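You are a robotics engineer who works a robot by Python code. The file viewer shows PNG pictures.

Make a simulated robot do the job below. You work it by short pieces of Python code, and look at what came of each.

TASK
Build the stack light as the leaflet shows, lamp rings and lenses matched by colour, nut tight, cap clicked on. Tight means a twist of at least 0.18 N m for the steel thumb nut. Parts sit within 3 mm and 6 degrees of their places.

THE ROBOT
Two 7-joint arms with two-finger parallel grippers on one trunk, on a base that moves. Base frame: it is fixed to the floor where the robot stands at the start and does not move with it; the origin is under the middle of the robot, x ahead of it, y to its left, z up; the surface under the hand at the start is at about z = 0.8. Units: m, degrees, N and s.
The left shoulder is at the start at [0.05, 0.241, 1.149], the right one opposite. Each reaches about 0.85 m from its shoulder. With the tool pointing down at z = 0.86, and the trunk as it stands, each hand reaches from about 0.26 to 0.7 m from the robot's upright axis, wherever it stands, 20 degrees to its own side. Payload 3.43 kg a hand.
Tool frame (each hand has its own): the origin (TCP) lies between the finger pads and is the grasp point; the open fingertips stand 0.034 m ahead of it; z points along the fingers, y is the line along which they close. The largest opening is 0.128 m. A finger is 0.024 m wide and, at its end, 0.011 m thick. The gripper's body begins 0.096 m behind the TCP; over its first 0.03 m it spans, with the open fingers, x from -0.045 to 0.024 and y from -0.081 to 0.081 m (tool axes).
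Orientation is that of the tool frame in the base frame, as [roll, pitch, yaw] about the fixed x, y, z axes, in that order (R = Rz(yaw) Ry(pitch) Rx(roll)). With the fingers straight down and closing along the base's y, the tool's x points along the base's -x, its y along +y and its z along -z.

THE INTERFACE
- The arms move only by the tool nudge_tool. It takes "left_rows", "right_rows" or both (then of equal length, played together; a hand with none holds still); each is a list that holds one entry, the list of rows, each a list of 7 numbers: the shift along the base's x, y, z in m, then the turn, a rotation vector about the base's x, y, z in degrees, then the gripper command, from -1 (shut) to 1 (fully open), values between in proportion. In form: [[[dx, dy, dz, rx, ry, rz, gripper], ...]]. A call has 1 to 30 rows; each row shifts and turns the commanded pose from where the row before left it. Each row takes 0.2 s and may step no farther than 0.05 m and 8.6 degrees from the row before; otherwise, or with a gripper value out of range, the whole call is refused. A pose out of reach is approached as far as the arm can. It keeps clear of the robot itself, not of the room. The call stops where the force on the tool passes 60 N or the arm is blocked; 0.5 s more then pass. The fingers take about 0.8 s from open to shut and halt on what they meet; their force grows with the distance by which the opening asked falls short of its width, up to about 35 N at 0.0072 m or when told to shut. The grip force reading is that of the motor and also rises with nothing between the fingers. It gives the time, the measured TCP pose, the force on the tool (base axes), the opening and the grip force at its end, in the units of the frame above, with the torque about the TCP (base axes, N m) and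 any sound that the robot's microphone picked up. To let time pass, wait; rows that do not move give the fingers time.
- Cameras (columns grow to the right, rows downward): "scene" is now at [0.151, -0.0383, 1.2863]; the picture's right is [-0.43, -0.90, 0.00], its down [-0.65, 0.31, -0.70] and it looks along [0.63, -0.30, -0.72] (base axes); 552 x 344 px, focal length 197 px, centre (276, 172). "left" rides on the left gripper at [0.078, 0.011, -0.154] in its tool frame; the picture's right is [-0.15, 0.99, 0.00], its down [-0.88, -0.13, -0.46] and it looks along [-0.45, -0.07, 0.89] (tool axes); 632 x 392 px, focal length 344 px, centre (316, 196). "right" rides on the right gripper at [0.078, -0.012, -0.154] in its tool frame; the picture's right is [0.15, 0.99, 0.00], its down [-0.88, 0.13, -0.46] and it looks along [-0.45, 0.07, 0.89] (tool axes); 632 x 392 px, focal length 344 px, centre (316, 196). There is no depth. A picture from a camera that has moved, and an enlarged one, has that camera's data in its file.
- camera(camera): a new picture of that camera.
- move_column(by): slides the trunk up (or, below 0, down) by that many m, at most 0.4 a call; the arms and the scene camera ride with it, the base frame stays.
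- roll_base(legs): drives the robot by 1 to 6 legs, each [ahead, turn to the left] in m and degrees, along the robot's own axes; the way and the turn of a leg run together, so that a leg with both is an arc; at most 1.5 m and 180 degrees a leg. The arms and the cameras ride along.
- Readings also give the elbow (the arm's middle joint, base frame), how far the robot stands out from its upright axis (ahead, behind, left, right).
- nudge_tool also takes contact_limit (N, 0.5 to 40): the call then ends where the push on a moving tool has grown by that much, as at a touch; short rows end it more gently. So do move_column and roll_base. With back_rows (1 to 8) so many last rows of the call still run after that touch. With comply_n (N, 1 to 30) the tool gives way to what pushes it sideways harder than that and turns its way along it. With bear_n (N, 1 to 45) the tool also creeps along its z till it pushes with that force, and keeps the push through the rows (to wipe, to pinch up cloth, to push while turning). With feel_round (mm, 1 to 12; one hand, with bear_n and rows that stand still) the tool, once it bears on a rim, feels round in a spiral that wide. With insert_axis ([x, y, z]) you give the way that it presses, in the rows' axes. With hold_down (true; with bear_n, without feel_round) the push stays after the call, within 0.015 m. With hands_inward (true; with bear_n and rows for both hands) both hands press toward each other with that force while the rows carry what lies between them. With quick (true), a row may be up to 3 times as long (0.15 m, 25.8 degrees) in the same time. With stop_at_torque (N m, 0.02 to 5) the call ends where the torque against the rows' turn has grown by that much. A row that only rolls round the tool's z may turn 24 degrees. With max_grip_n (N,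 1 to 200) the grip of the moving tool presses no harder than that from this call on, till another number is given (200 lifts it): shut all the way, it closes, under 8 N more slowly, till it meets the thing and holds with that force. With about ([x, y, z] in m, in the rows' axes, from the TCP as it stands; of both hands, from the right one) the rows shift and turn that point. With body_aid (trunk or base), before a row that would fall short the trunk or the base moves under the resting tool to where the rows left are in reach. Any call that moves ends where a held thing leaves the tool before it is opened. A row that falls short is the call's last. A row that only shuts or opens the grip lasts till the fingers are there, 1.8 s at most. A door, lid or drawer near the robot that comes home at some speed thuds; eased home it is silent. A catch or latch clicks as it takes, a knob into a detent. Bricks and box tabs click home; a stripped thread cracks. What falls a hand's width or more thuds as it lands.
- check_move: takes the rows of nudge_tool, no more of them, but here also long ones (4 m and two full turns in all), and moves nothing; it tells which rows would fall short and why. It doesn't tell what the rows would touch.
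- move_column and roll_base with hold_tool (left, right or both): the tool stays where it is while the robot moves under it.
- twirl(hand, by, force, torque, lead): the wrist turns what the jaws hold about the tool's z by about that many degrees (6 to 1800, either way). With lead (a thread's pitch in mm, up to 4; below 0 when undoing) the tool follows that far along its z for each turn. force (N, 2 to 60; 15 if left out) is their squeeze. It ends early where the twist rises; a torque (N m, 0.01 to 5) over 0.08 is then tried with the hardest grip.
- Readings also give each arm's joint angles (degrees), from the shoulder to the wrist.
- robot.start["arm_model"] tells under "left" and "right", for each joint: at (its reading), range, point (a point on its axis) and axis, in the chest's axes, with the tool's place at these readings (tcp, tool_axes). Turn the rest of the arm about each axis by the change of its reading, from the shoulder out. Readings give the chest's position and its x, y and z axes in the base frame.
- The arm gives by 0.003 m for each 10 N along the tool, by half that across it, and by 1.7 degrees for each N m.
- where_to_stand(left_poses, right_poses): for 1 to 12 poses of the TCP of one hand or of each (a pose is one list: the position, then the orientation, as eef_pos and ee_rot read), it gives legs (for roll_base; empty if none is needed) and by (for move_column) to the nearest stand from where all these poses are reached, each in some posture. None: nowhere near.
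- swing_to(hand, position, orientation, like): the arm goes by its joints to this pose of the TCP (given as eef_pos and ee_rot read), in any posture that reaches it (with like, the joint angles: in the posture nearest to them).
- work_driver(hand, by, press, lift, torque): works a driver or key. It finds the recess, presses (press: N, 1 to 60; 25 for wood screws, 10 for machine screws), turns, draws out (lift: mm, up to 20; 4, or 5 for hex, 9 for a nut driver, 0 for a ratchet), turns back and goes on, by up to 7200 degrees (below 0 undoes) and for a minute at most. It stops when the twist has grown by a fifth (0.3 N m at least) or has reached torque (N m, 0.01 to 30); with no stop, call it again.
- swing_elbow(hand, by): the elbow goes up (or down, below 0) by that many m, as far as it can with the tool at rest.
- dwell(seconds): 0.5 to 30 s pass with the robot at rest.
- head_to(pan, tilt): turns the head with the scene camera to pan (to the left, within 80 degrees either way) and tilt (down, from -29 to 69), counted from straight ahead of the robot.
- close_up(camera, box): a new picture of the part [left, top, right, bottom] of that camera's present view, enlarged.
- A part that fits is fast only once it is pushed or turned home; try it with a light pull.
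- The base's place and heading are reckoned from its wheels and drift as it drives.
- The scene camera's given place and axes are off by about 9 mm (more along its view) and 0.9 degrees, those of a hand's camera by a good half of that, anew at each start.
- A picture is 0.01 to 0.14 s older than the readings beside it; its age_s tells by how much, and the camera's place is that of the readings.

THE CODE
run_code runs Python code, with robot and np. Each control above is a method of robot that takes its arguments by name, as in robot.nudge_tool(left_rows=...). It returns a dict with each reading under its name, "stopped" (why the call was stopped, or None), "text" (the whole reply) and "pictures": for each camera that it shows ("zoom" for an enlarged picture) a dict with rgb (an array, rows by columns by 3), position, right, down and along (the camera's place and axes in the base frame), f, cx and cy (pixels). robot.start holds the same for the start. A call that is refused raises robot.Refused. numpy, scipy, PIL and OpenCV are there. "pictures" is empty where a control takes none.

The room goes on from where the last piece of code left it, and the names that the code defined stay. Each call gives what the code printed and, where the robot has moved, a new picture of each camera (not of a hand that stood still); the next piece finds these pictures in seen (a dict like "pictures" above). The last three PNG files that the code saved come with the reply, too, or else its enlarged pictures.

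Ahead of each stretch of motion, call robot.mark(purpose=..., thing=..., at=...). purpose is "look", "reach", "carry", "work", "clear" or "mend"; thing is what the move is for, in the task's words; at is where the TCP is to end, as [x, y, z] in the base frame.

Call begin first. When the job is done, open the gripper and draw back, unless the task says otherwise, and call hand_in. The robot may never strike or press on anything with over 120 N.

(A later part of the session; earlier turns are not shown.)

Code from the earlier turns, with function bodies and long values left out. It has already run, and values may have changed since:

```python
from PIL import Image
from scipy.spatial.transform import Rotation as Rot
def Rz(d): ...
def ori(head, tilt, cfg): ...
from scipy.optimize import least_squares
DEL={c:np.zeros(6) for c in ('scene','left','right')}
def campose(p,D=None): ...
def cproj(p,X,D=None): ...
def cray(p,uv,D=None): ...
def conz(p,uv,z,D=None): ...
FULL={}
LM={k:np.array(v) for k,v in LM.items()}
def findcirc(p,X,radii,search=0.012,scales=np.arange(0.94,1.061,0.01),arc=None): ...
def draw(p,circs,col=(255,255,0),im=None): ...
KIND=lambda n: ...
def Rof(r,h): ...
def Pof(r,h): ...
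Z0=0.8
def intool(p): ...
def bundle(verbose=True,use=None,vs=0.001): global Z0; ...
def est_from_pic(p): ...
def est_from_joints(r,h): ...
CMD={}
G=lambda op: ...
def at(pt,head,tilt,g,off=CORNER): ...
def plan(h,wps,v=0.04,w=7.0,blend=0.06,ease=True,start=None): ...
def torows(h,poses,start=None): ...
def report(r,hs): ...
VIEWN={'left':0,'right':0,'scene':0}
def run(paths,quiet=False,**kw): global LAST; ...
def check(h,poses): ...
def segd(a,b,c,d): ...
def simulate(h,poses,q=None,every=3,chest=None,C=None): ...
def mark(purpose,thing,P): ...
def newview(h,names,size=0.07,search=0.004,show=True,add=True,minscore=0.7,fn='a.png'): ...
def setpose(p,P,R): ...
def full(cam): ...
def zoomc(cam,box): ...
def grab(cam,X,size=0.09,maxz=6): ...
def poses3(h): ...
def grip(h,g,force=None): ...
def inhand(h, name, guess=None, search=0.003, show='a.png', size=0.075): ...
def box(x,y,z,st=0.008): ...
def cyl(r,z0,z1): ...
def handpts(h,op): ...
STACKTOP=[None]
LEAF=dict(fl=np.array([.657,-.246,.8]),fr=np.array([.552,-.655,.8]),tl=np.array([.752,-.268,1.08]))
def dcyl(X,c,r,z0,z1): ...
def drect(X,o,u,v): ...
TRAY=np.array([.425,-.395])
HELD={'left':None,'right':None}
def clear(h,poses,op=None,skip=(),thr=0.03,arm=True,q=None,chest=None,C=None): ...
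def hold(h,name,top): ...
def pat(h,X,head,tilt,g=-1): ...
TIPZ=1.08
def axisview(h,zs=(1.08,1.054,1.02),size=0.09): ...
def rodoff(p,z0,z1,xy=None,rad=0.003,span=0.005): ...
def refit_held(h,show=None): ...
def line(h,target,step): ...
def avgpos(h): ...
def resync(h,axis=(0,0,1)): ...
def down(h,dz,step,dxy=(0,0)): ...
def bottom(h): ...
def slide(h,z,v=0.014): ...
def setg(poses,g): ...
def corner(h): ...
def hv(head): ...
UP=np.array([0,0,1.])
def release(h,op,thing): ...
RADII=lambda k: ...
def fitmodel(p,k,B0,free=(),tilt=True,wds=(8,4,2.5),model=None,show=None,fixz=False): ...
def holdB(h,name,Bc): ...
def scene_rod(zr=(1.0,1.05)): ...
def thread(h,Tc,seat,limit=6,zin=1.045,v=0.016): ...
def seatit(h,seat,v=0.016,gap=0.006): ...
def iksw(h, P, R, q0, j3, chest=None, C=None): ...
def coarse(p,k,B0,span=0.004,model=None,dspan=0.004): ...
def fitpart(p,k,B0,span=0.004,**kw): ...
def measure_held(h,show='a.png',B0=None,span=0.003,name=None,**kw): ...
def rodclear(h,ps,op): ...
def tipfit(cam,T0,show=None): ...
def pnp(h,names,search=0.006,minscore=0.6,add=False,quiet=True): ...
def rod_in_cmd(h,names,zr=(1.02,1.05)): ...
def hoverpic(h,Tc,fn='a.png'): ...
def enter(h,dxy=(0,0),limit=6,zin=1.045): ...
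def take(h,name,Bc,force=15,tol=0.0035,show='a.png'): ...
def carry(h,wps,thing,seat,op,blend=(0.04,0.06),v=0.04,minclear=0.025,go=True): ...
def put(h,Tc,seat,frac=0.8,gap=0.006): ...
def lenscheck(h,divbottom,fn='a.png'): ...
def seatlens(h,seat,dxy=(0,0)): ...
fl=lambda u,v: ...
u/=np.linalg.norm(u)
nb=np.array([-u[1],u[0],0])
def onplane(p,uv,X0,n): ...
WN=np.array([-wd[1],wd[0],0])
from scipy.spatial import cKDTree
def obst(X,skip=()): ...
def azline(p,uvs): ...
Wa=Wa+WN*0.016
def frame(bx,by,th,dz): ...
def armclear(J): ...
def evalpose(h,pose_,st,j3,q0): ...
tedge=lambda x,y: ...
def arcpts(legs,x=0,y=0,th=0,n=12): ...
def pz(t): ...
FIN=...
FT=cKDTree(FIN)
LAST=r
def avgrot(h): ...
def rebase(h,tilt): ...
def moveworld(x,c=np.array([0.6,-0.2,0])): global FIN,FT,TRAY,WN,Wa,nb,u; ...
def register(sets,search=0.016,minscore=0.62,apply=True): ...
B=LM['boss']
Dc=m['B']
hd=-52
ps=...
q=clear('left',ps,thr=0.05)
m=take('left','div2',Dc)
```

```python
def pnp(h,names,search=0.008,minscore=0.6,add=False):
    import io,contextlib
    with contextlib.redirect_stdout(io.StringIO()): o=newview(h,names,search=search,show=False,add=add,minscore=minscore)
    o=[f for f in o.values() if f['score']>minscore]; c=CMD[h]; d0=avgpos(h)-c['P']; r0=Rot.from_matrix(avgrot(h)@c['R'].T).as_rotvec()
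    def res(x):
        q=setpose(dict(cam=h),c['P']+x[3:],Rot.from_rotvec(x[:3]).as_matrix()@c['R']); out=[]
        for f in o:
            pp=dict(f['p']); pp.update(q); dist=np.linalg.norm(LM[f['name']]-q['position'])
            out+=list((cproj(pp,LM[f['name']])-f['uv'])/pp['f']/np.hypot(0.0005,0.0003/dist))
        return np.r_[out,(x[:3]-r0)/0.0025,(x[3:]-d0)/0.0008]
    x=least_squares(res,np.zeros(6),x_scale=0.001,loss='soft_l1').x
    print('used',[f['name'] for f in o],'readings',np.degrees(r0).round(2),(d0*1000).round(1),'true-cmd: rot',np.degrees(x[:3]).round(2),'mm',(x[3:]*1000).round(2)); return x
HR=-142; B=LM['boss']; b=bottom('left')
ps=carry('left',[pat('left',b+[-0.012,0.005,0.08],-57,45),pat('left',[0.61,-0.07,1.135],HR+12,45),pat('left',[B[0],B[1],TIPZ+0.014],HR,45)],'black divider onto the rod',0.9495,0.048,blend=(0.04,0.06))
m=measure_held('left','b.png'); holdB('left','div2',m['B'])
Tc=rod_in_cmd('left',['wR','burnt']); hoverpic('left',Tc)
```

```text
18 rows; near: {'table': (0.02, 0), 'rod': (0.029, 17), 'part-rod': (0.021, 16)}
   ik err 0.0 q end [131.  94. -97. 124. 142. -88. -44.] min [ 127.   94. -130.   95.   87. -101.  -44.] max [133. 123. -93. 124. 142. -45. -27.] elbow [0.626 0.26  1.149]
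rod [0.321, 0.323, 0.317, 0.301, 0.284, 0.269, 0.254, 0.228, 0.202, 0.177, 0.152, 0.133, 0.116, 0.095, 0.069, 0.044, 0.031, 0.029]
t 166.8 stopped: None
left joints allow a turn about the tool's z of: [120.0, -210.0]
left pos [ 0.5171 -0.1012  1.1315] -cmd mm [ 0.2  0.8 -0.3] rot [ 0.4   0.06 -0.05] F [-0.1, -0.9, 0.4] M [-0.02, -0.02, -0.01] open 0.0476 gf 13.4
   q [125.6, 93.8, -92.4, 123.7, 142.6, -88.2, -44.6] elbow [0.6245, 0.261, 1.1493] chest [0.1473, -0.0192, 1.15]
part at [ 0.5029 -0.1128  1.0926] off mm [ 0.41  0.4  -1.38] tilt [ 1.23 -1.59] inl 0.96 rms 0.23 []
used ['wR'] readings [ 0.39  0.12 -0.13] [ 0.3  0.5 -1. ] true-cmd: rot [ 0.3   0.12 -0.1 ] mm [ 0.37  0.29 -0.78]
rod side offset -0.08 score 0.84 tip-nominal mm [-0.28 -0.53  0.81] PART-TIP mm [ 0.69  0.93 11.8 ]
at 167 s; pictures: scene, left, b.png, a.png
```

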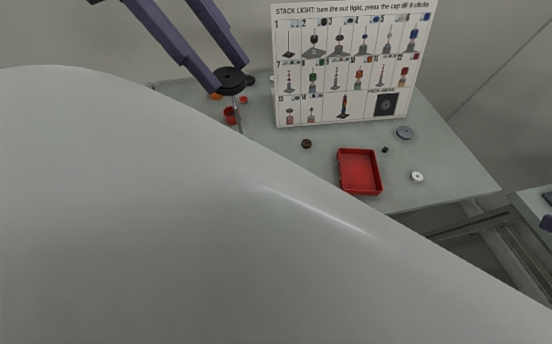

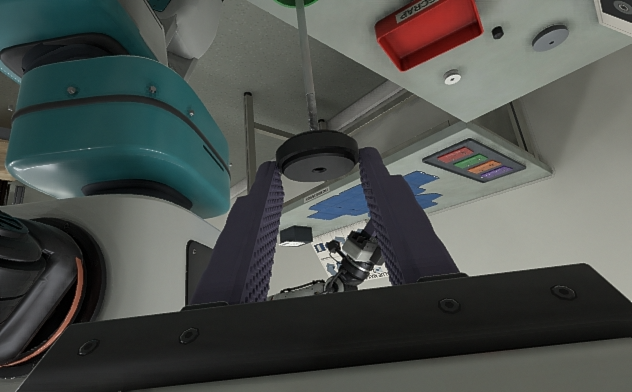

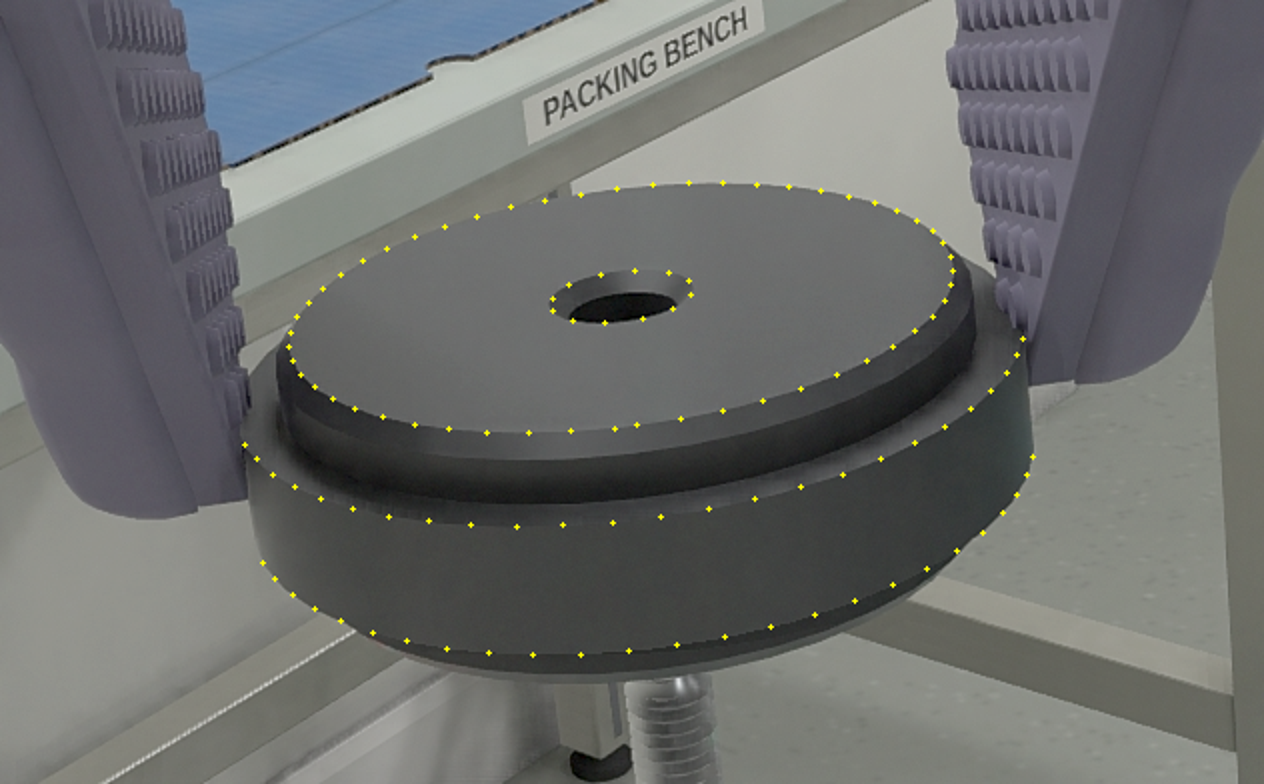

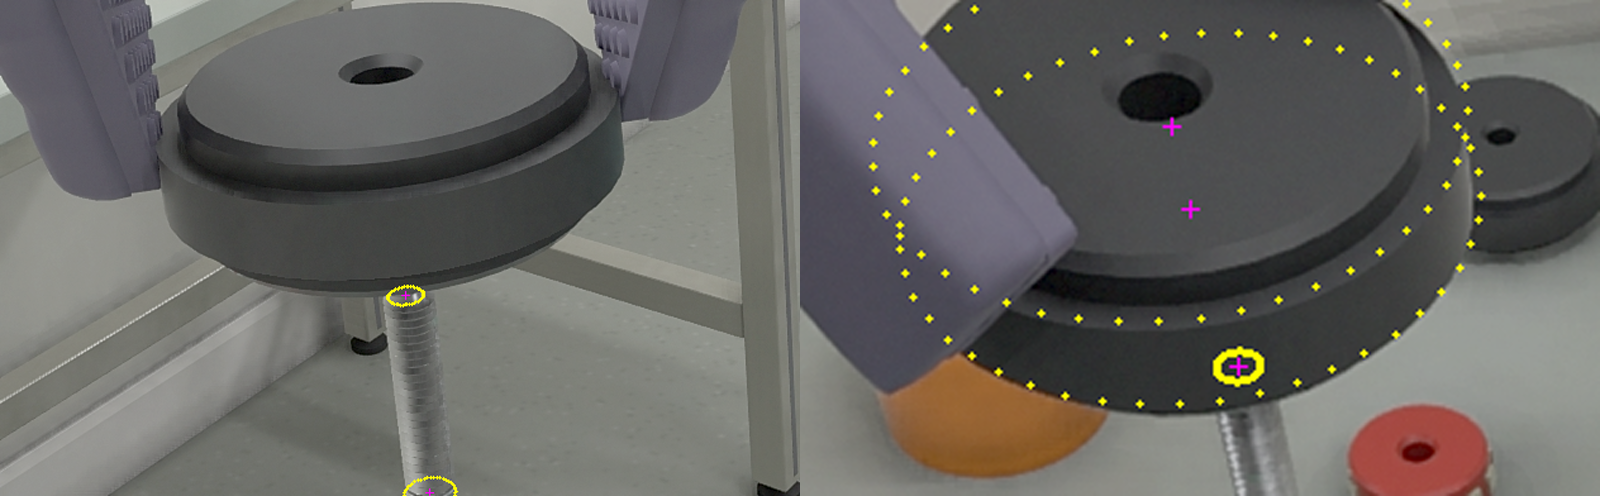

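```python
def twoview(h,m,Tc,fn='a.png'):
    k=KIND(HELD[h]['name']); T=np.r_[LM['boss'][:2],1.08]; b=m['B']
    full('scene'); bt=b+(T-Tc); p=grab('scene',bt+[0,0,.005],0.06); ms=fitpart(p,k,bt,0.003)
    ro=rodoff(grab('scene',np.r_[T[:2],1.05],0.05),1.035,1.068); ns=ro['n'][:2]
    ls=(ms['B'][:2]-T[:2])@ns-ro['off']
    o,_=campose(FULL[h]); d=(Tc-o)[:2]; d/=np.linalg.norm(d); nh=np.array([-d[1],d[0]]); lh=(b-Tc)[:2]@nh
    xy=np.linalg.solve(np.array([ns,nh]),[ls,lh])
    print('scene fit: part-tip',((ms['B']-T)*1000).round(2),'tilt',ms['tilt'].round(2),'inl',ms['inl'],'rod',round(ro['off']*1000,2),round(ro['score'],2),'=> PART-TIP two views',(xy*1000).round(2))
    if fn: Image.fromarray(ms['im']).resize((1104,688)).save(fn)
    return xy
xy=twoview('left',m,Tc)
```

```text
scene fit: part-tip [ 1.95  1.6  10.91] tilt [ 1.38 -1.47] inl 0.73 rod 0.1 0.86 => PART-TIP two views [1.53 1.53]
at 167 s; pictures: a.png
```

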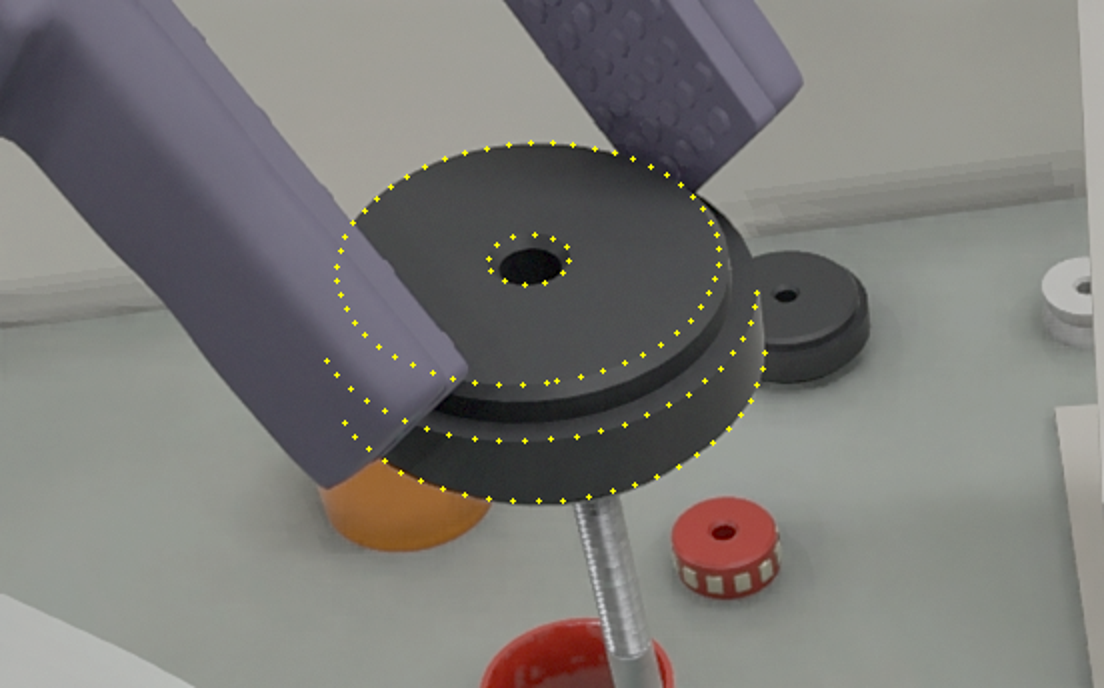

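```python
def enter(h,dxy=(0,0),limit=6,zin=1.045,tilt=None):
    c=CMD[h]; b=bottom(h); R=c['R'] if tilt is None else Rot.from_rotvec(np.radians([-tilt[0],-tilt[1],0])).as_matrix()@c['R']
    P1=b+np.r_[dxy,0]-R@HELD[h]['off']
    zs=[b[2]-0.002,b[2]-0.0045,b[2]-0.0075]+list(np.arange(b[2]-0.0115,zin-0.002,-0.0045))
    r=run({h:[(P1+[0,0,z-b[2]],R,c['g']) for z in zs]},contact_limit=limit,quiet=True)
    print('in: F',r[h+'_force'],'pos-cmd',((Pof(r,h)-CMD[h]['P'])*1000).round(1))
    if r['stopped']: resync(h); print('bottom',bottom(h)); return False
    return True
def put2(h,dxy,seat,tilt=None,gap=0.006,zin=1.045):
    if not enter(h,dxy,tilt=tilt,zin=max(zin,seat+gap)): return False
    m=measure_held(h,None)
    if m['inl']>0.7: holdB(h,HELD[h]['name'],m['B'])
    ok=seatit(h,seat,gap=gap)
    m=measure_held(h,None); print('seat error mm',round((m['B'][2]-seat)*1000,2))
    p=grab(h,bottom(h),0.085); Image.fromarray(draw(p,[])[::-1,::-1]).resize((948,588)).save('a.png'); return ok
put2('left',-xy*0.95,0.9495,tilt=(1.4,-1.5),gap=0.007)
```

```text
t 169.8 stopped: stopped in row 12 (left hand): the force on the tool changed by as much as was asked; the commanded pose now lies on the row's line, as far along as the tool got
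left joints allow a turn about the tool's z of: [120.0, -220.0] | stopped in row 12 (left hand): the force on the tool changed by as much as was asked; the commanded pose now lies on the row's line, as far along as the tool got
left pos [ 0.5165 -0.1017  1.0931] -cmd mm [0.1 0.8 9.4] rot [ 0.23 -0.   -0.1 ] F [0.3, 0.4, -0.6] M [0.01, 0.01, -0.01] open 0.0476 gf 13.2
   q [123.1, 98.3, -97.3, 127.0, 139.9, -83.8, -50.3] elbow [0.6138, 0.2767, 1.133] chest [0.1471, -0.0206, 1.1475]
in: F [0.3, 0.4, -0.6] pos-cmd [0.1 0.8 9.4]
resync by [-0.3 -0.1  8. ]
bottom [ 0.5014 -0.1142  1.0531]
at 170 s; pictures: scene, left
```

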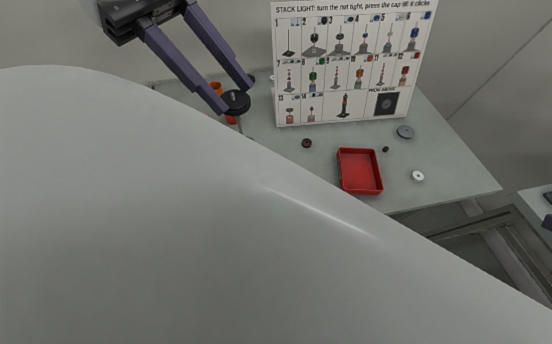

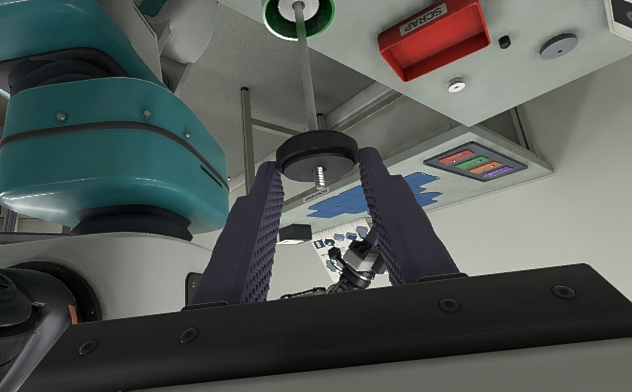

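```python
m=measure_held('left','b.png'); holdB('left','div2',m['B'])
r=run({'left':down('left',0.018,0.0045)},contact_limit=9)
if r['stopped']: resync('left')
else:
    seatit('left',0.9495,gap=0.007)
m=measure_held('left',None); print('seat error mm',round((m['B'][2]-0.9495)*1000,2))
p=grab('left',bottom('left'),0.085); Image.fromarray(draw(p,[])[::-1,::-1]).resize((948,588)).save('a.png'); scene_rod((1.056,1.076))
```

```text
part at [ 0.5014 -0.1142  1.0531] off mm [ 0.01 -0.    0.02] tilt [-0.17 -0.09] inl 0.93 rms 0.23 []
t 171.1 stopped: None
left joints allow a turn about the tool's z of: [120.0, -230.0]
left pos [ 0.5167 -0.1021  1.0733] -cmd mm [ 0.3  0.4 -0.4] rot [ 0.28  0.16 -0.15] F [-2.7, 2.5, 0.6] M [0.04, 0.1, -0.03] open 0.0476 gf 13.5
   q [121.0, 99.6, -99.0, 128.0, 138.2, -82.2, -52.8] elbow [0.6107, 0.282, 1.1272] chest [0.1468, -0.0205, 1.1475]
slid: [-2.8, 1.3, 0.3]
t 174.9 stopped: stopped in row 6 (left hand): the force on the tool changed by as much as was asked; the commanded pose now lies on the row's line, as far along as the tool got
left joints allow a turn about the tool's z of: [110.0, -240.0] | stopped in row 6 (left hand): the force on the tool changed by as much as was asked; the commanded pose now lies on the row's line, as far along as the tool got
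left pos [ 0.5165 -0.1022  0.9876] -cmd mm [0.1 0.3 3.6] rot [ 0.22  0.12 -0.08] F [-2.4, 0.9, 1.2] M [-0.02, 0.04, -0.02] open 0.0476 gf 13.0
   q [111.0, 103.5, -107.9, 130.8, 129.7, -72.3, -64.7] elbow [0.5932, 0.2959, 1.1239] chest [0.1467, -0.0206, 1.1475]
resync by [-0.6 -0.4  3.8]
bottom [ 0.5014 -0.1142  0.9493] seat expected 0.9495
part at [ 0.5015 -0.1141  0.9493] off mm [0.09 0.1  0.03] tilt [-0.12 -0.16] inl 0.91 rms 0.23 []
seat error mm -0.19
scene rod offset mm -0.1 0.92
at 175 s; pictures: scene, left, b.png, a.png
```

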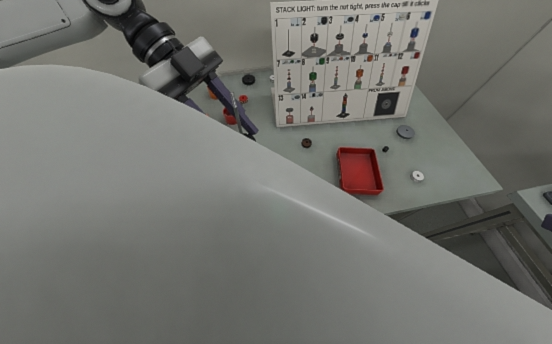

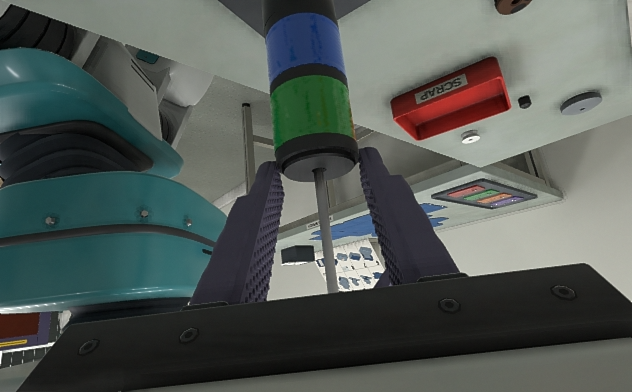

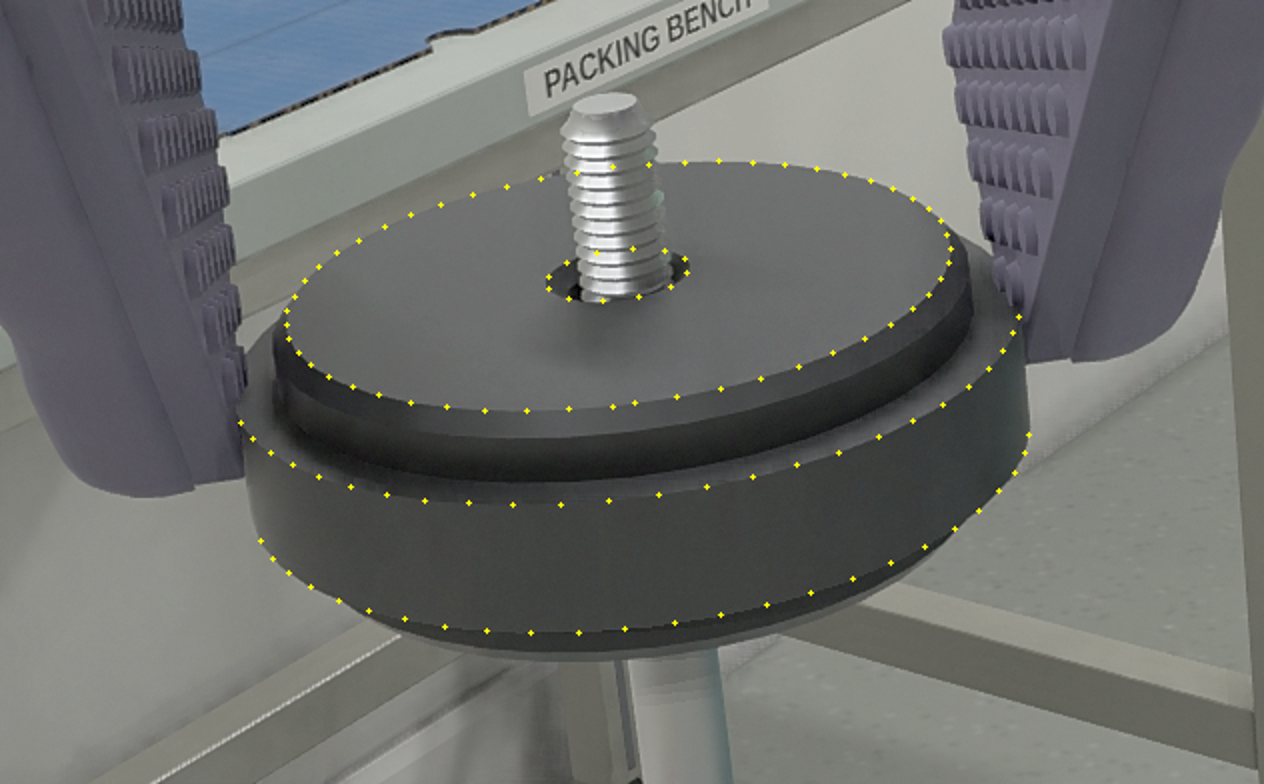

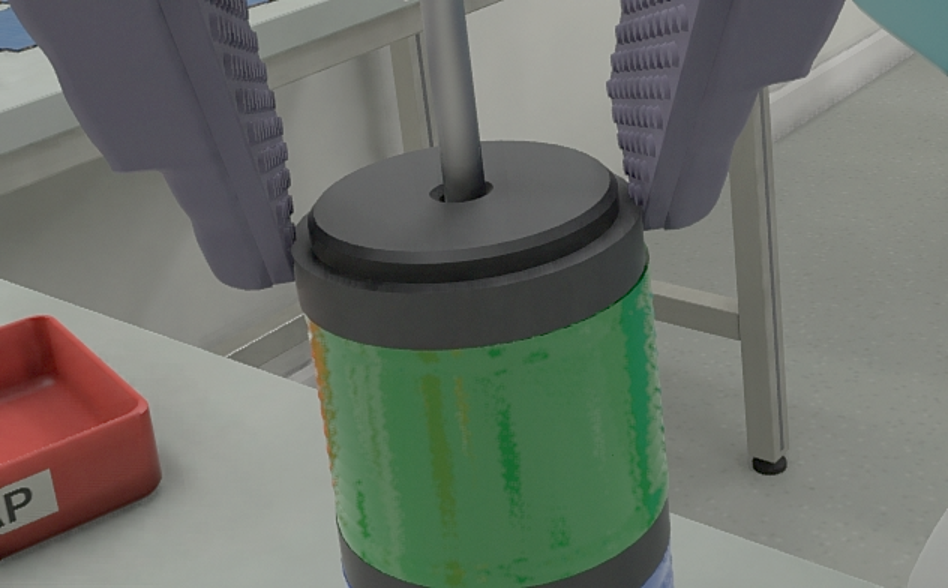

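```python
STACKTOP[0]=0.9655; HELD['left']=None
def reach(h,name,hd,tilt,zc,op_rel,op,prev_thing,hrod,via=None,back=0.06,v=0.035,minrod=0.02,go=True,pre=0.065,preback=0.015):
    c=corner(h); X=LM[name]
    wps=[at(c-hv(hrod)*back+UP*0.005,hrod,45,-1)]+(via or [])+[at(np.r_[X[:2],Z0+pre]-hv(hd)*preback,hd,tilt,-1),at(np.r_[X[:2],Z0+zc],hd,tilt,-1)]
    ps=setg(plan(h,wps,blend=[0.025]+[0.05]*len(via or [])+[0.035],v=v),G(op_rel))
    if abs(op-op_rel)>0.003: ps=ps[:6]+setg(ps[6:],G(op))
    clear(h,ps,thr=0.035); rc=rodclear(h,ps,op_rel); print('rod',min(rc))
    if not go or min(rc)<minrod: return ps
    release(h,op_rel,prev_thing); mark('reach',NAMES[name],ps[-1][0]); run({h:ps}); return ps
NAMES=dict(oring='orange lamp ring',rring='red lamp ring',olens='orange lens',rlens='red lens',w4='white spacer',wR='white spacer',div4='black divider',nut='steel thumb nut',lid='grey lid',cap='black cap')
ps=reach('left','oring',-85,45,0.003,0.072,0.05,'black divider',HR,go=False); check('left',ps)
```

```text
14 rows; near: {'table': (0.003, 13), 'rod': (0.033, 0), 'stack': (0.011, 0), 'oring': (0.009, 13)}
   ik err 0.0 q end [ 112.  118. -128.  103.  116.  -45.  -62.] min [ 108.  105. -128.  103.  115.  -82.  -70.] max [ 112.  122. -105.  129.  130.  -45.  -58.] elbow [0.531 0.339 1.087]
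rod 0.033
14 rows: every row is in reach
at 175 s; pictures: scene
```

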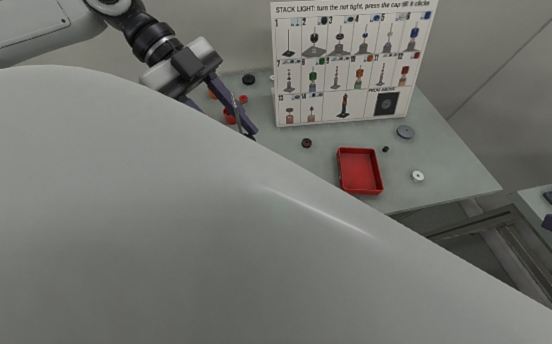

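```python
ps=reach('left','oring',-85,45,0.0025,0.072,0.05,'black divider',HR)
m=take('left','oring',LM['oring'])
```

```text
14 rows; near: {'table': (0.002, 13), 'rod': (0.033, 0), 'stack': (0.011, 0), 'oring': (0.009, 13)}
   ik err 0.0 q end [ 112.  118. -128.  103.  116.  -45.  -62.] min [ 108.  105. -128.  103.  115.  -82.  -70.] max [ 112.  122. -105.  129.  130.  -45.  -58.] elbow [0.531 0.339 1.087]
rod 0.033
t 175.4 stopped: None
left_mean force: [-1.2, 0.61, 0.29] | right_mean force: [0.16, -0.12, -0.08] | left joints allow a turn about the tool's z of: [110.0, -240.0]
left pos [ 0.5182 -0.1019  0.9886] -cmd mm [1.8 0.6 0.8] rot [ 0.22  0.12 -0.08] F [-0.3, -0.2, -0.3] M [0.0, -0.01, 0.01] open 0.0715 gf 0.1
   q [111.0, 103.4, -107.9, 130.5, 129.7, -72.3, -64.9] elbow [0.5948, 0.2964, 1.1236] chest [0.1472, -0.0207, 1.1475]
t 179.1 stopped: None
left joints allow a turn about the tool's z of: [110.0, -260.0]
left pos [ 0.7635 -0.017   0.8348] -cmd mm [-0.1 -0.4  0.1] rot [-0.16  0.62  0.06] F [-0.1, -1.0, 0.6] M [0.0, -0.05, 0.03] open 0.0501 gf 0.1
   q [110.0, 117.4, -127.3, 103.2, 117.4, -44.0, -62.1] elbow [0.5348, 0.3407, 1.0904] chest [0.148, -0.0198, 1.1447]
part at [ 0.7637 -0.0316  0.7995] off mm [-1.18  0.53 -0.12] tilt [ 0.31 -0.53] inl 0.97 rms 0.24 []
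corner-part mm [ 1.2 -0.5  2.6]
t 180.7 stopped: None
left_mean force: [-0.21, 0.18, -0.13] | right_mean force: [0.01, -0.05, -0.05] | left joints allow a turn about the tool's z of: [110.0, -260.0]
left pos [ 0.7631 -0.0162  0.8351] -cmd mm [-0.5  0.4  0.4] rot [-0.17  0.69 -0.01] F [0.4, -0.1, -0.3] M [-0.01, 0.01, -0.01] open 0.028 gf 12.9
   q [110.0, 117.4, -127.3, 103.1, 117.5, -44.1, -62.3] elbow [0.5379, 0.3399, 1.0908] chest [0.148, -0.0197, 1.1447]
part at [ 0.765  -0.0323  0.7998] off mm [ 1.27 -0.72  0.31] tilt [ 0.36 -0.56] inl 0.97 rms 0.22 []
at 181 s; pictures: scene, left, a.png
```

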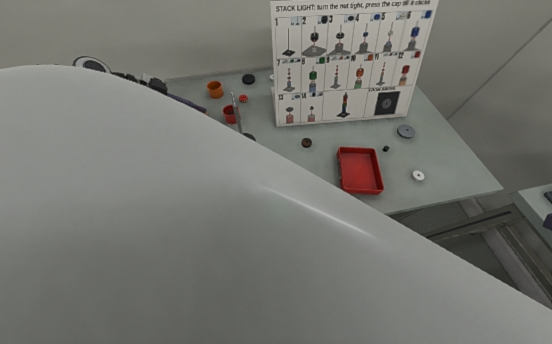

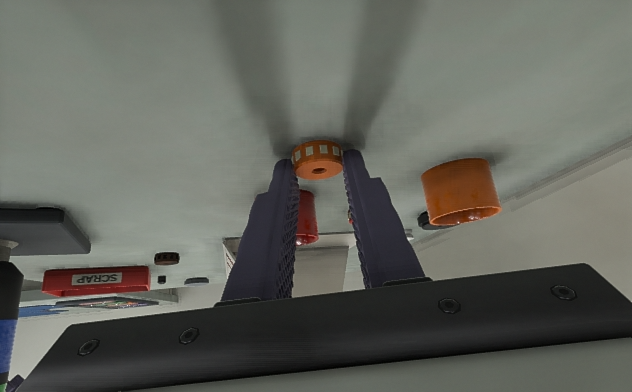

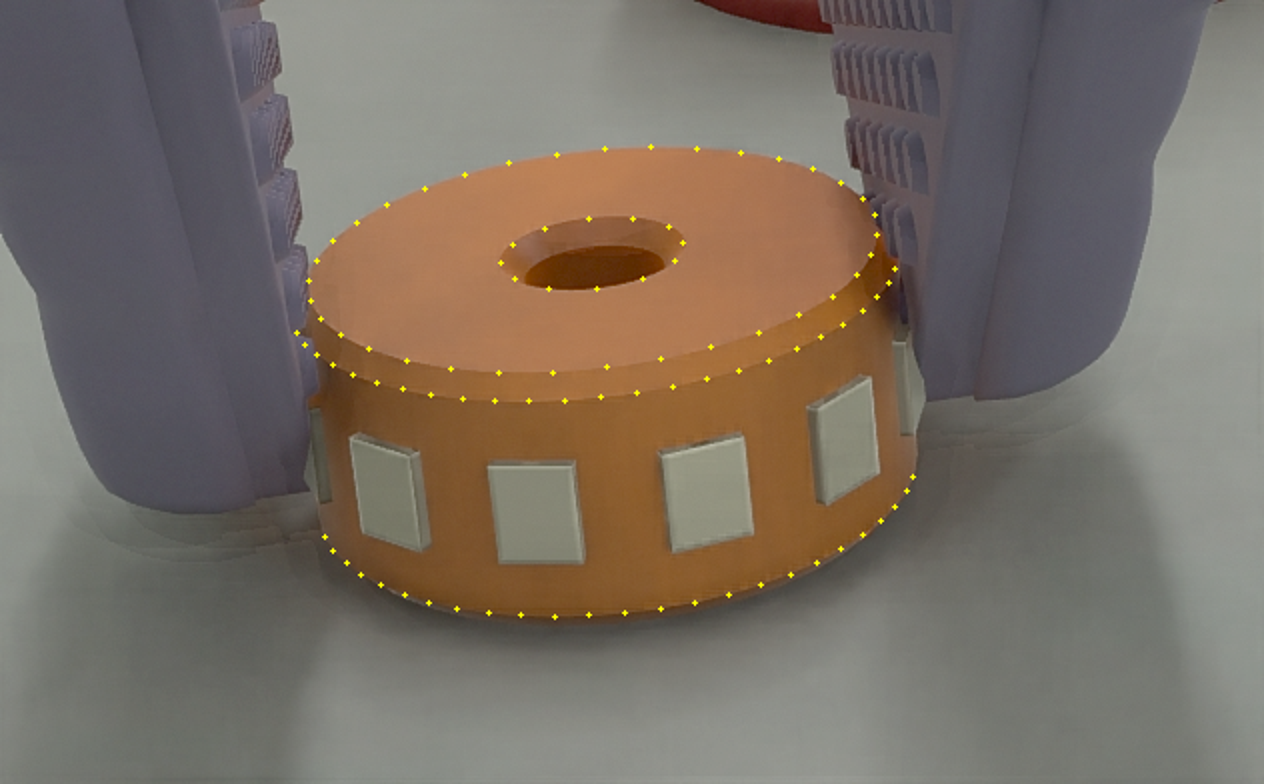

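```python
CMD['left']['R']=Rot.from_rotvec(np.radians(hv(-85)*-0.41+UP*-0.08)).as_matrix()@CMD['left']['R']
AIM=LM['boss']+np.array([-0.0012,-0.0006,0]); b=bottom('left')
ps=carry('left',[pat('left',b+[-0.008,0.005,0.08],-90,45),pat('left',[0.59,-0.065,1.13],HR+8,45),pat('left',[AIM[0],AIM[1],TIPZ+0.014],HR,45)],'orange lamp ring onto the rod',0.9655,0.028,blend=(0.04,0.05))
m=measure_held('left',None); holdB('left','oring',m['B'])
Tc=rod_in_cmd('left',['wR']); xy=twoview('left',m,Tc)
```

```text
14 rows; near: {'table': (0.018, 0), 'rod': (0.02, 13), 'part-rod': (0.018, 13)}
   ik err 0.0 q end [114.  93. -80. 124. 143. -87. -44.] min [ 107.   93. -123.  104.  117.  -99.  -61.] max [115. 120. -78. 124. 143. -47. -44.] elbow [0.626 0.26  1.149]
rod [0.229, 0.231, 0.229, 0.208, 0.185, 0.163, 0.141, 0.12, 0.103, 0.092, 0.068, 0.039, 0.024, 0.02]
t 184.0 stopped: None
left joints allow a turn about the tool's z of: [120.0, -210.0]
left pos [ 0.5135 -0.1052  1.1289] -cmd mm [-0.1 -1.2  0.1] rot [0.23 0.05 0.29] F [-0.1, 0.3, -0.4] M [0.01, -0.04, -0.03] open 0.0272 gf 13.1
   q [110.0, 93.4, -76.8, 124.1, 143.1, -86.8, -44.3] elbow [0.626, 0.2595, 1.1512] chest [0.148, -0.0197, 1.145]
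part at [ 0.5014 -0.1135  1.094 ] off mm [0.18 0.26 0.02] tilt [-0.02 -0.16] inl 0.94 rms 0.23 []
used ['wR'] readings [0.19 0.01 0.21] [ 0.5 -1.  -0.3] true-cmd: rot [0.15 0.   0.24] mm [ 0.58 -1.06 -0.2 ]
rod side offset -0.25 score 0.87 tip-nominal mm [-0.75  1.18  0.22] PART-TIP mm [-0.27 -1.52 13.8 ]
scene fit: part-tip [ 2.09 -0.59 12.39] tilt [ 0.03 -0.44] inl 0.76 rod 0.22 0.83 => PART-TIP two views [ 0.88 -0.71]
at 184 s; pictures: scene, left, a.png
```

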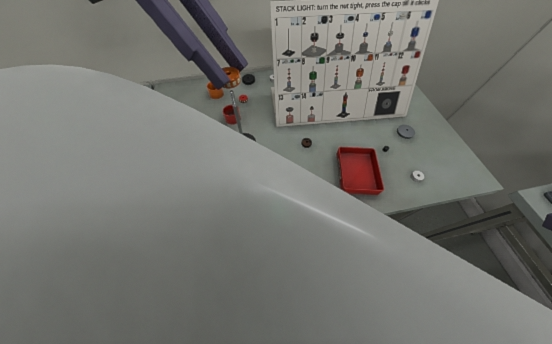

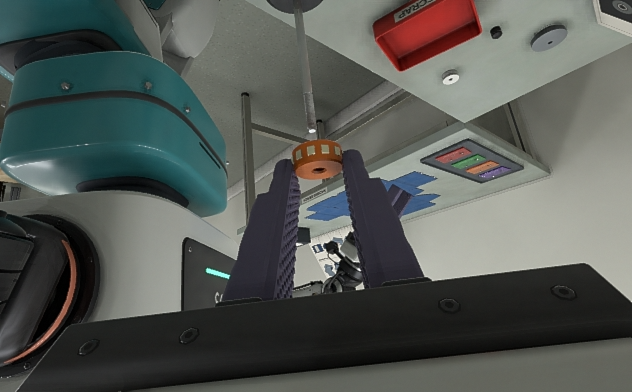

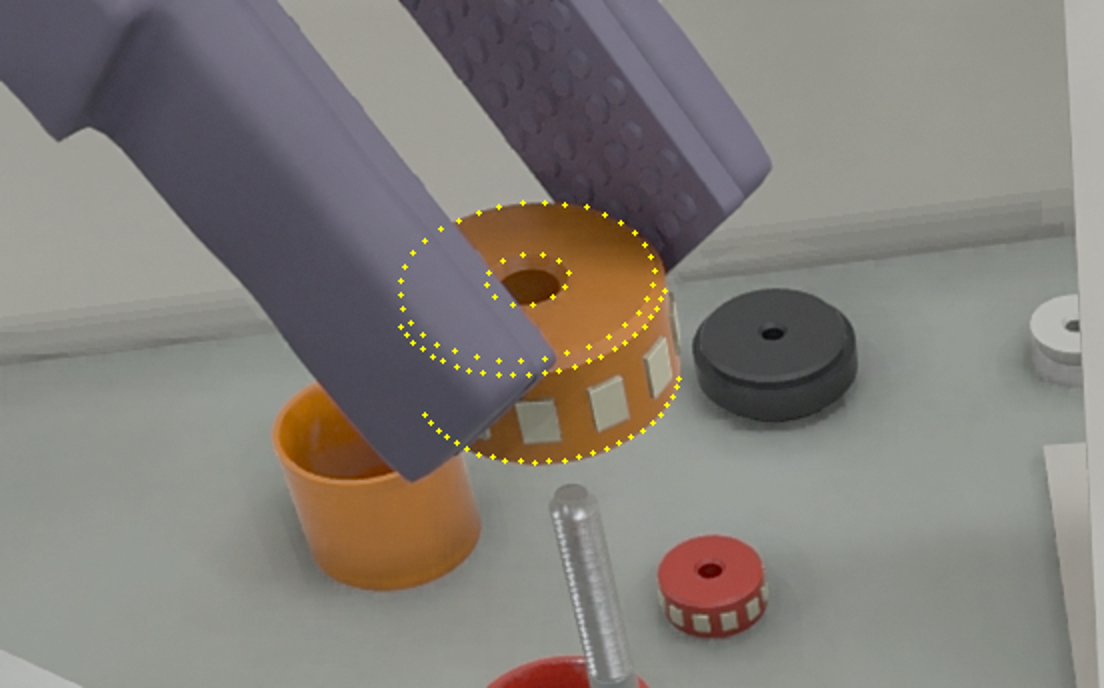

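```python
def put2(h,dxy,seat,tilt=None,gap=0.006,zin=1.045,limit=9):
    if not enter(h,dxy,tilt=tilt,zin=max(zin,seat+gap),limit=limit): return False
    m=measure_held(h,None)
    if m['inl']>0.7: holdB(h,HELD[h]['name'],m['B'])
    ok=seatit(h,seat,gap=gap)
    m=measure_held(h,None); print('seat error mm',round((m['B'][2]-seat)*1000,2))
    p=grab(h,bottom(h),0.085); Image.fromarray(draw(p,[])[::-1,::-1]).resize((948,588)).save('a.png'); return ok
put2('left',-xy*0.9,0.9655)
```

```text
in: F [-3.2, 0.2, 1.5] pos-cmd [ 1.2 -0.4  1.5]
part at [ 0.5006 -0.1129  1.0465] off mm [-0.05 -0.01 -0.03] tilt [ 0.01 -0.15] inl 0.91 rms 0.23 []
slid: [0.4, -0.2, -0.4]
t 190.5 stopped: stopped in row 6 (left hand): the force on the tool changed by as much as was asked; the commanded pose now lies on the row's line, as far along as the tool got
left joints allow a turn about the tool's z of: [110.0, -240.0] | stopped in row 6 (left hand): the force on the tool changed by as much as was asked; the commanded pose now lies on the row's line, as far along as the tool got
left pos [ 0.5134 -0.103   0.9997] -cmd mm [0.6 0.4 3.4] rot [ 0.01 -0.12  0.17] F [-1.1, 0.1, -0.1] M [-0.02, 0.02, 0.0] open 0.0272 gf 12.9
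   q [101.9, 102.2, -96.1, 132.3, 130.4, -71.9, -61.6] elbow [0.5971, 0.296, 1.137] chest [0.1478, -0.0212, 1.1478]
resync by [ 0.6 -0.6  3.4]
bottom [ 0.5006 -0.1129  0.9649] seat expected 0.9655
part at [ 0.5011 -0.1125  0.9652] off mm [0.49 0.38 0.28] tilt [ 0.14 -0.23] inl 0.93 rms 0.22 []
seat error mm -0.31
at 191 s; pictures: scene, left, a.png
```

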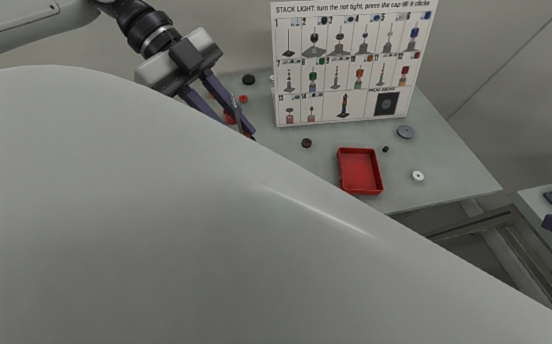

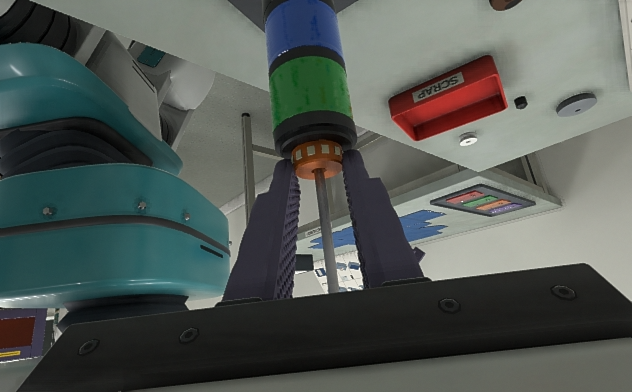

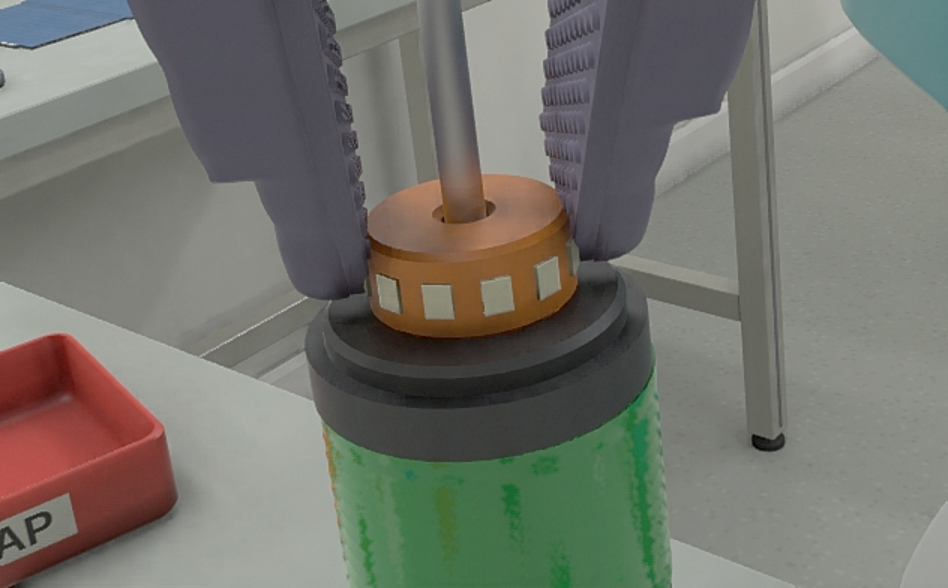

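```python
HELD['left']=None; c=corner('left'); W=LM['w4']; hd=-72
ps=setg(plan('left',[at(c-hv(HR)*0.06+UP*0.003,HR,45,-1),at([0.72,-0.06,0.96],-100,45,-1),at(np.r_[W[:2],0.885]-hv(hd)*0.11,hd,45,-1),at(np.r_[W[:2],0.83]-hv(hd)*0.012,hd,45,-1)],blend=[0.025,0.06,0.05],v=0.04),G(0.048))
q=clear('left',ps,thr=0.06); print(min(rodclear('left',ps,0.048))); check('left',ps)
clear('left',setg(plan('left',[at(np.r_[W[:2],0.801],hd,45,-1)],start=dict(zip('PRg',ps[-1]))),G(0.048)),q=q,thr=0.06)
```

```text
17 rows; near: {'table': (0.03, 16), 'rod': (0.02, 0), 'leaflet': (0.033, 16), 'wall': (0.044, 16), 'foot': (0.031, 16), 'stack': (0.003, 0), 'div4': (0.034, 14), 'w4': (0.022, 16), 'olens': (0.054, 16)}
   ik err 0.0 q end [  85.   66. -106.   76.  106.  -26.  -17.] min [  85.   66. -106.   76.  100.  -81.  -69.] max [102. 114. -95. 130. 133. -26. -13.] elbow [0.68  0.123 1.13 ]
0.02
17 rows: every row is in reach
4 rows; near: {'table': (0.001, 3), 'leaflet': (0.034, 0), 'wall': (0.039, 3), 'fin': (0.05, 3), 'foot': (0.017, 3), 'div4': (0.026, 3), 'w4': (0.01, 3), 'rring': (0.056, 3), 'olens': (0.026, 3), 'rlens': (0.054, 3)}
   ik err 0.0001 q end [  80.   62. -104.   71.  110.  -23.  -22.] min [  80.   62. -105.   71.  106.  -25.  -22.] max [  84.   65. -104.   75.  110.  -23.  -18.] elbow [0.681 0.104 1.116]
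at 191 s; pictures: scene
```

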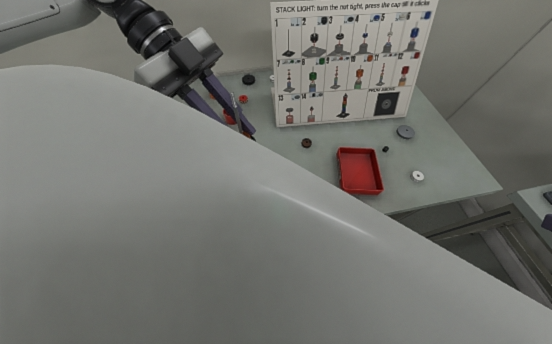

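```python
release('left',0.048,'orange lamp ring'); mark('reach','white spacer',at(np.r_[W[:2],0.801],hd,45,0)[0])
r=run({'left':ps})
m=measure_held('left',None,np.r_[W[:2],Z0],name='w4'); Wc=m['B']
pn3=grab('left',LM['nut']-[0,0,.006],0.04); Image.fromarray(draw(pn3,[(LM['nut'],0.013)])[::-1,::-1]).resize((1264,784),Image.LANCZOS).save('a.png'); poses3('left')
```

```text
t 191.3 stopped: None
left_mean force: [-0.23, 0.12, 0.28] | right_mean force: [-0.08, 0.29, 0.1] | left joints allow a turn about the tool's z of: [110.0, -240.0]
left pos [ 0.5134 -0.103   0.9997] -cmd mm [ 0.6  0.4 -0.1] rot [ 0.01 -0.12  0.17] F [0.4, -0.1, -0.3] M [0.04, -0.02, 0.0] open 0.048 gf 0.0
   q [101.9, 102.2, -96.1, 132.3, 130.4, -71.9, -61.6] elbow [0.5971, 0.296, 1.137] chest [0.1479, -0.0212, 1.1478]
t 195.1 stopped: None
left joints allow a turn about the tool's z of: [150.0, -220.0]
left pos [ 0.873  -0.2813  0.8633] -cmd mm [ 0.1 -0.4  0.8] rot [0.1  0.03 0.1 ] F [0.1, -0.1, -0.7] M [0.01, 0.04, -0.01] open 0.048 gf 0.1
   q [83.2, 66.0, -103.0, 75.8, 104.3, -26.5, -16.4] elbow [0.678, 0.1283, 1.1268] chest [0.1475, -0.0192, 1.1496]
part at [ 0.8798 -0.3073  0.7987] off mm [-1.57 -0.23 -0.92] tilt [-0.03 -0.06] inl 0.96 rms 0.21 []
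left read/pic/joints - cmd mm [ 0.1 -0.4  0.8] [ 1.2  0.4 -1.2] [-0.   1.2  0.2]
at 195 s; pictures: scene, left, a.png
```

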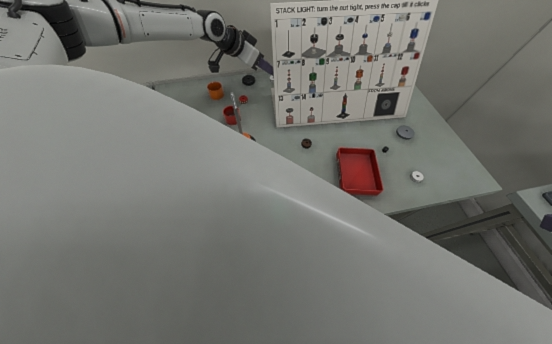

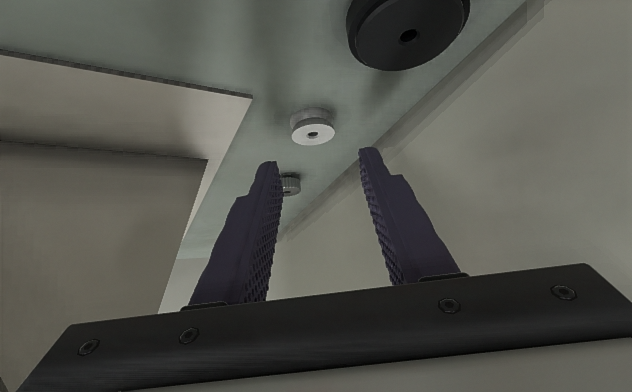

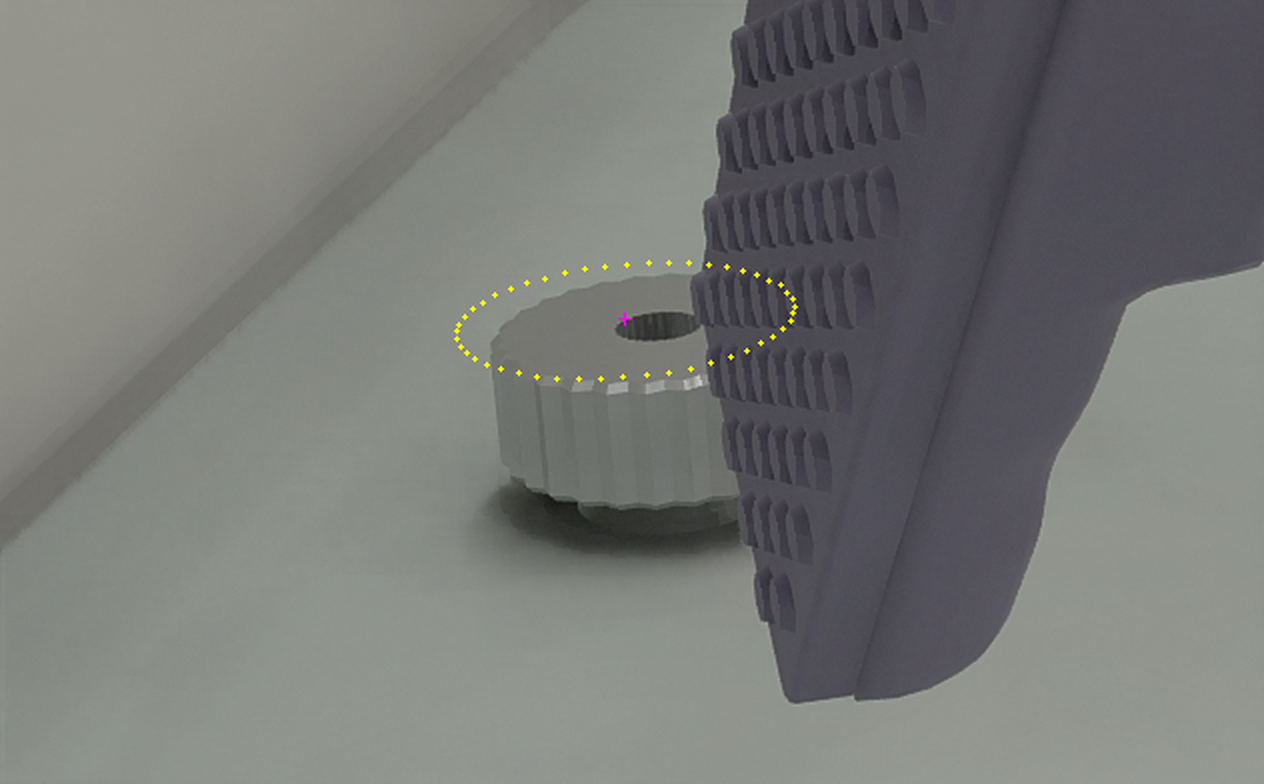

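```python
print('nut',[conz(pn3,fl(658,326),Wc[2]+z)+(W-Wc)*[1,1,0] for z in(0.013,0.014)],LM['nut'])
r=run({'left':setg(plan('left',[at(Wc+[0.0003,0,0.0015],hd,45,0)],v=0.015),CMD['left']['g'])})
m=take('left','w4',Wc)
```

```text
nut [array([ 0.8783, -0.4116,  0.8117]), array([ 0.8778, -0.4089,  0.8127])] [ 0.8791 -0.4111  0.8126]
t 196.4 stopped: None
left joints allow a turn about the tool's z of: [150.0, -230.0]
left pos [ 0.8775 -0.293   0.8325] -cmd mm [ 2.2 -0.5 -0.3] rot [0.07 0.1  0.03] F [-0.8, 0.2, 0.2] M [0.02, -0.01, 0.0] open 0.048 gf 0.2
   q [78.3, 62.0, -101.2, 70.5, 107.5, -23.9, -20.4] elbow [0.6795, 0.1044, 1.1125] chest [0.1476, -0.0193, 1.1496]
part at [ 0.8792 -0.3066  0.7987] off mm [-0.63  0.71 -0.98] tilt [ 0.02 -0.03] inl 0.97 rms 0.03 []
corner-part mm [ 0.9 -0.7  1.6]
t 198.0 stopped: None
left_mean force: [0.17, 0.07, -0.13] | right_mean force: [0.05, -0.04, 0.04] | left joints allow a turn about the tool's z of: [150.0, -230.0]
left pos [ 0.8764 -0.2928  0.8322] -cmd mm [ 1.1 -0.3 -0.6] rot [0.07 0.1  0.03] F [0.8, -0.4, -0.3] M [0.0, 0.0, 0.02] open 0.0267 gf 13.0
   q [78.1, 61.9, -101.1, 70.3, 107.5, -23.9, -20.5] elbow [0.6801, 0.1022, 1.1134] chest [0.1475, -0.0192, 1.1496]
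part at [ 0.8797 -0.3062  0.7995] off mm [0.54 0.47 0.88] tilt [0.12 0.01] inl 0.95 rms 0.19 []
at 198 s; pictures: scene, left, a.png
```

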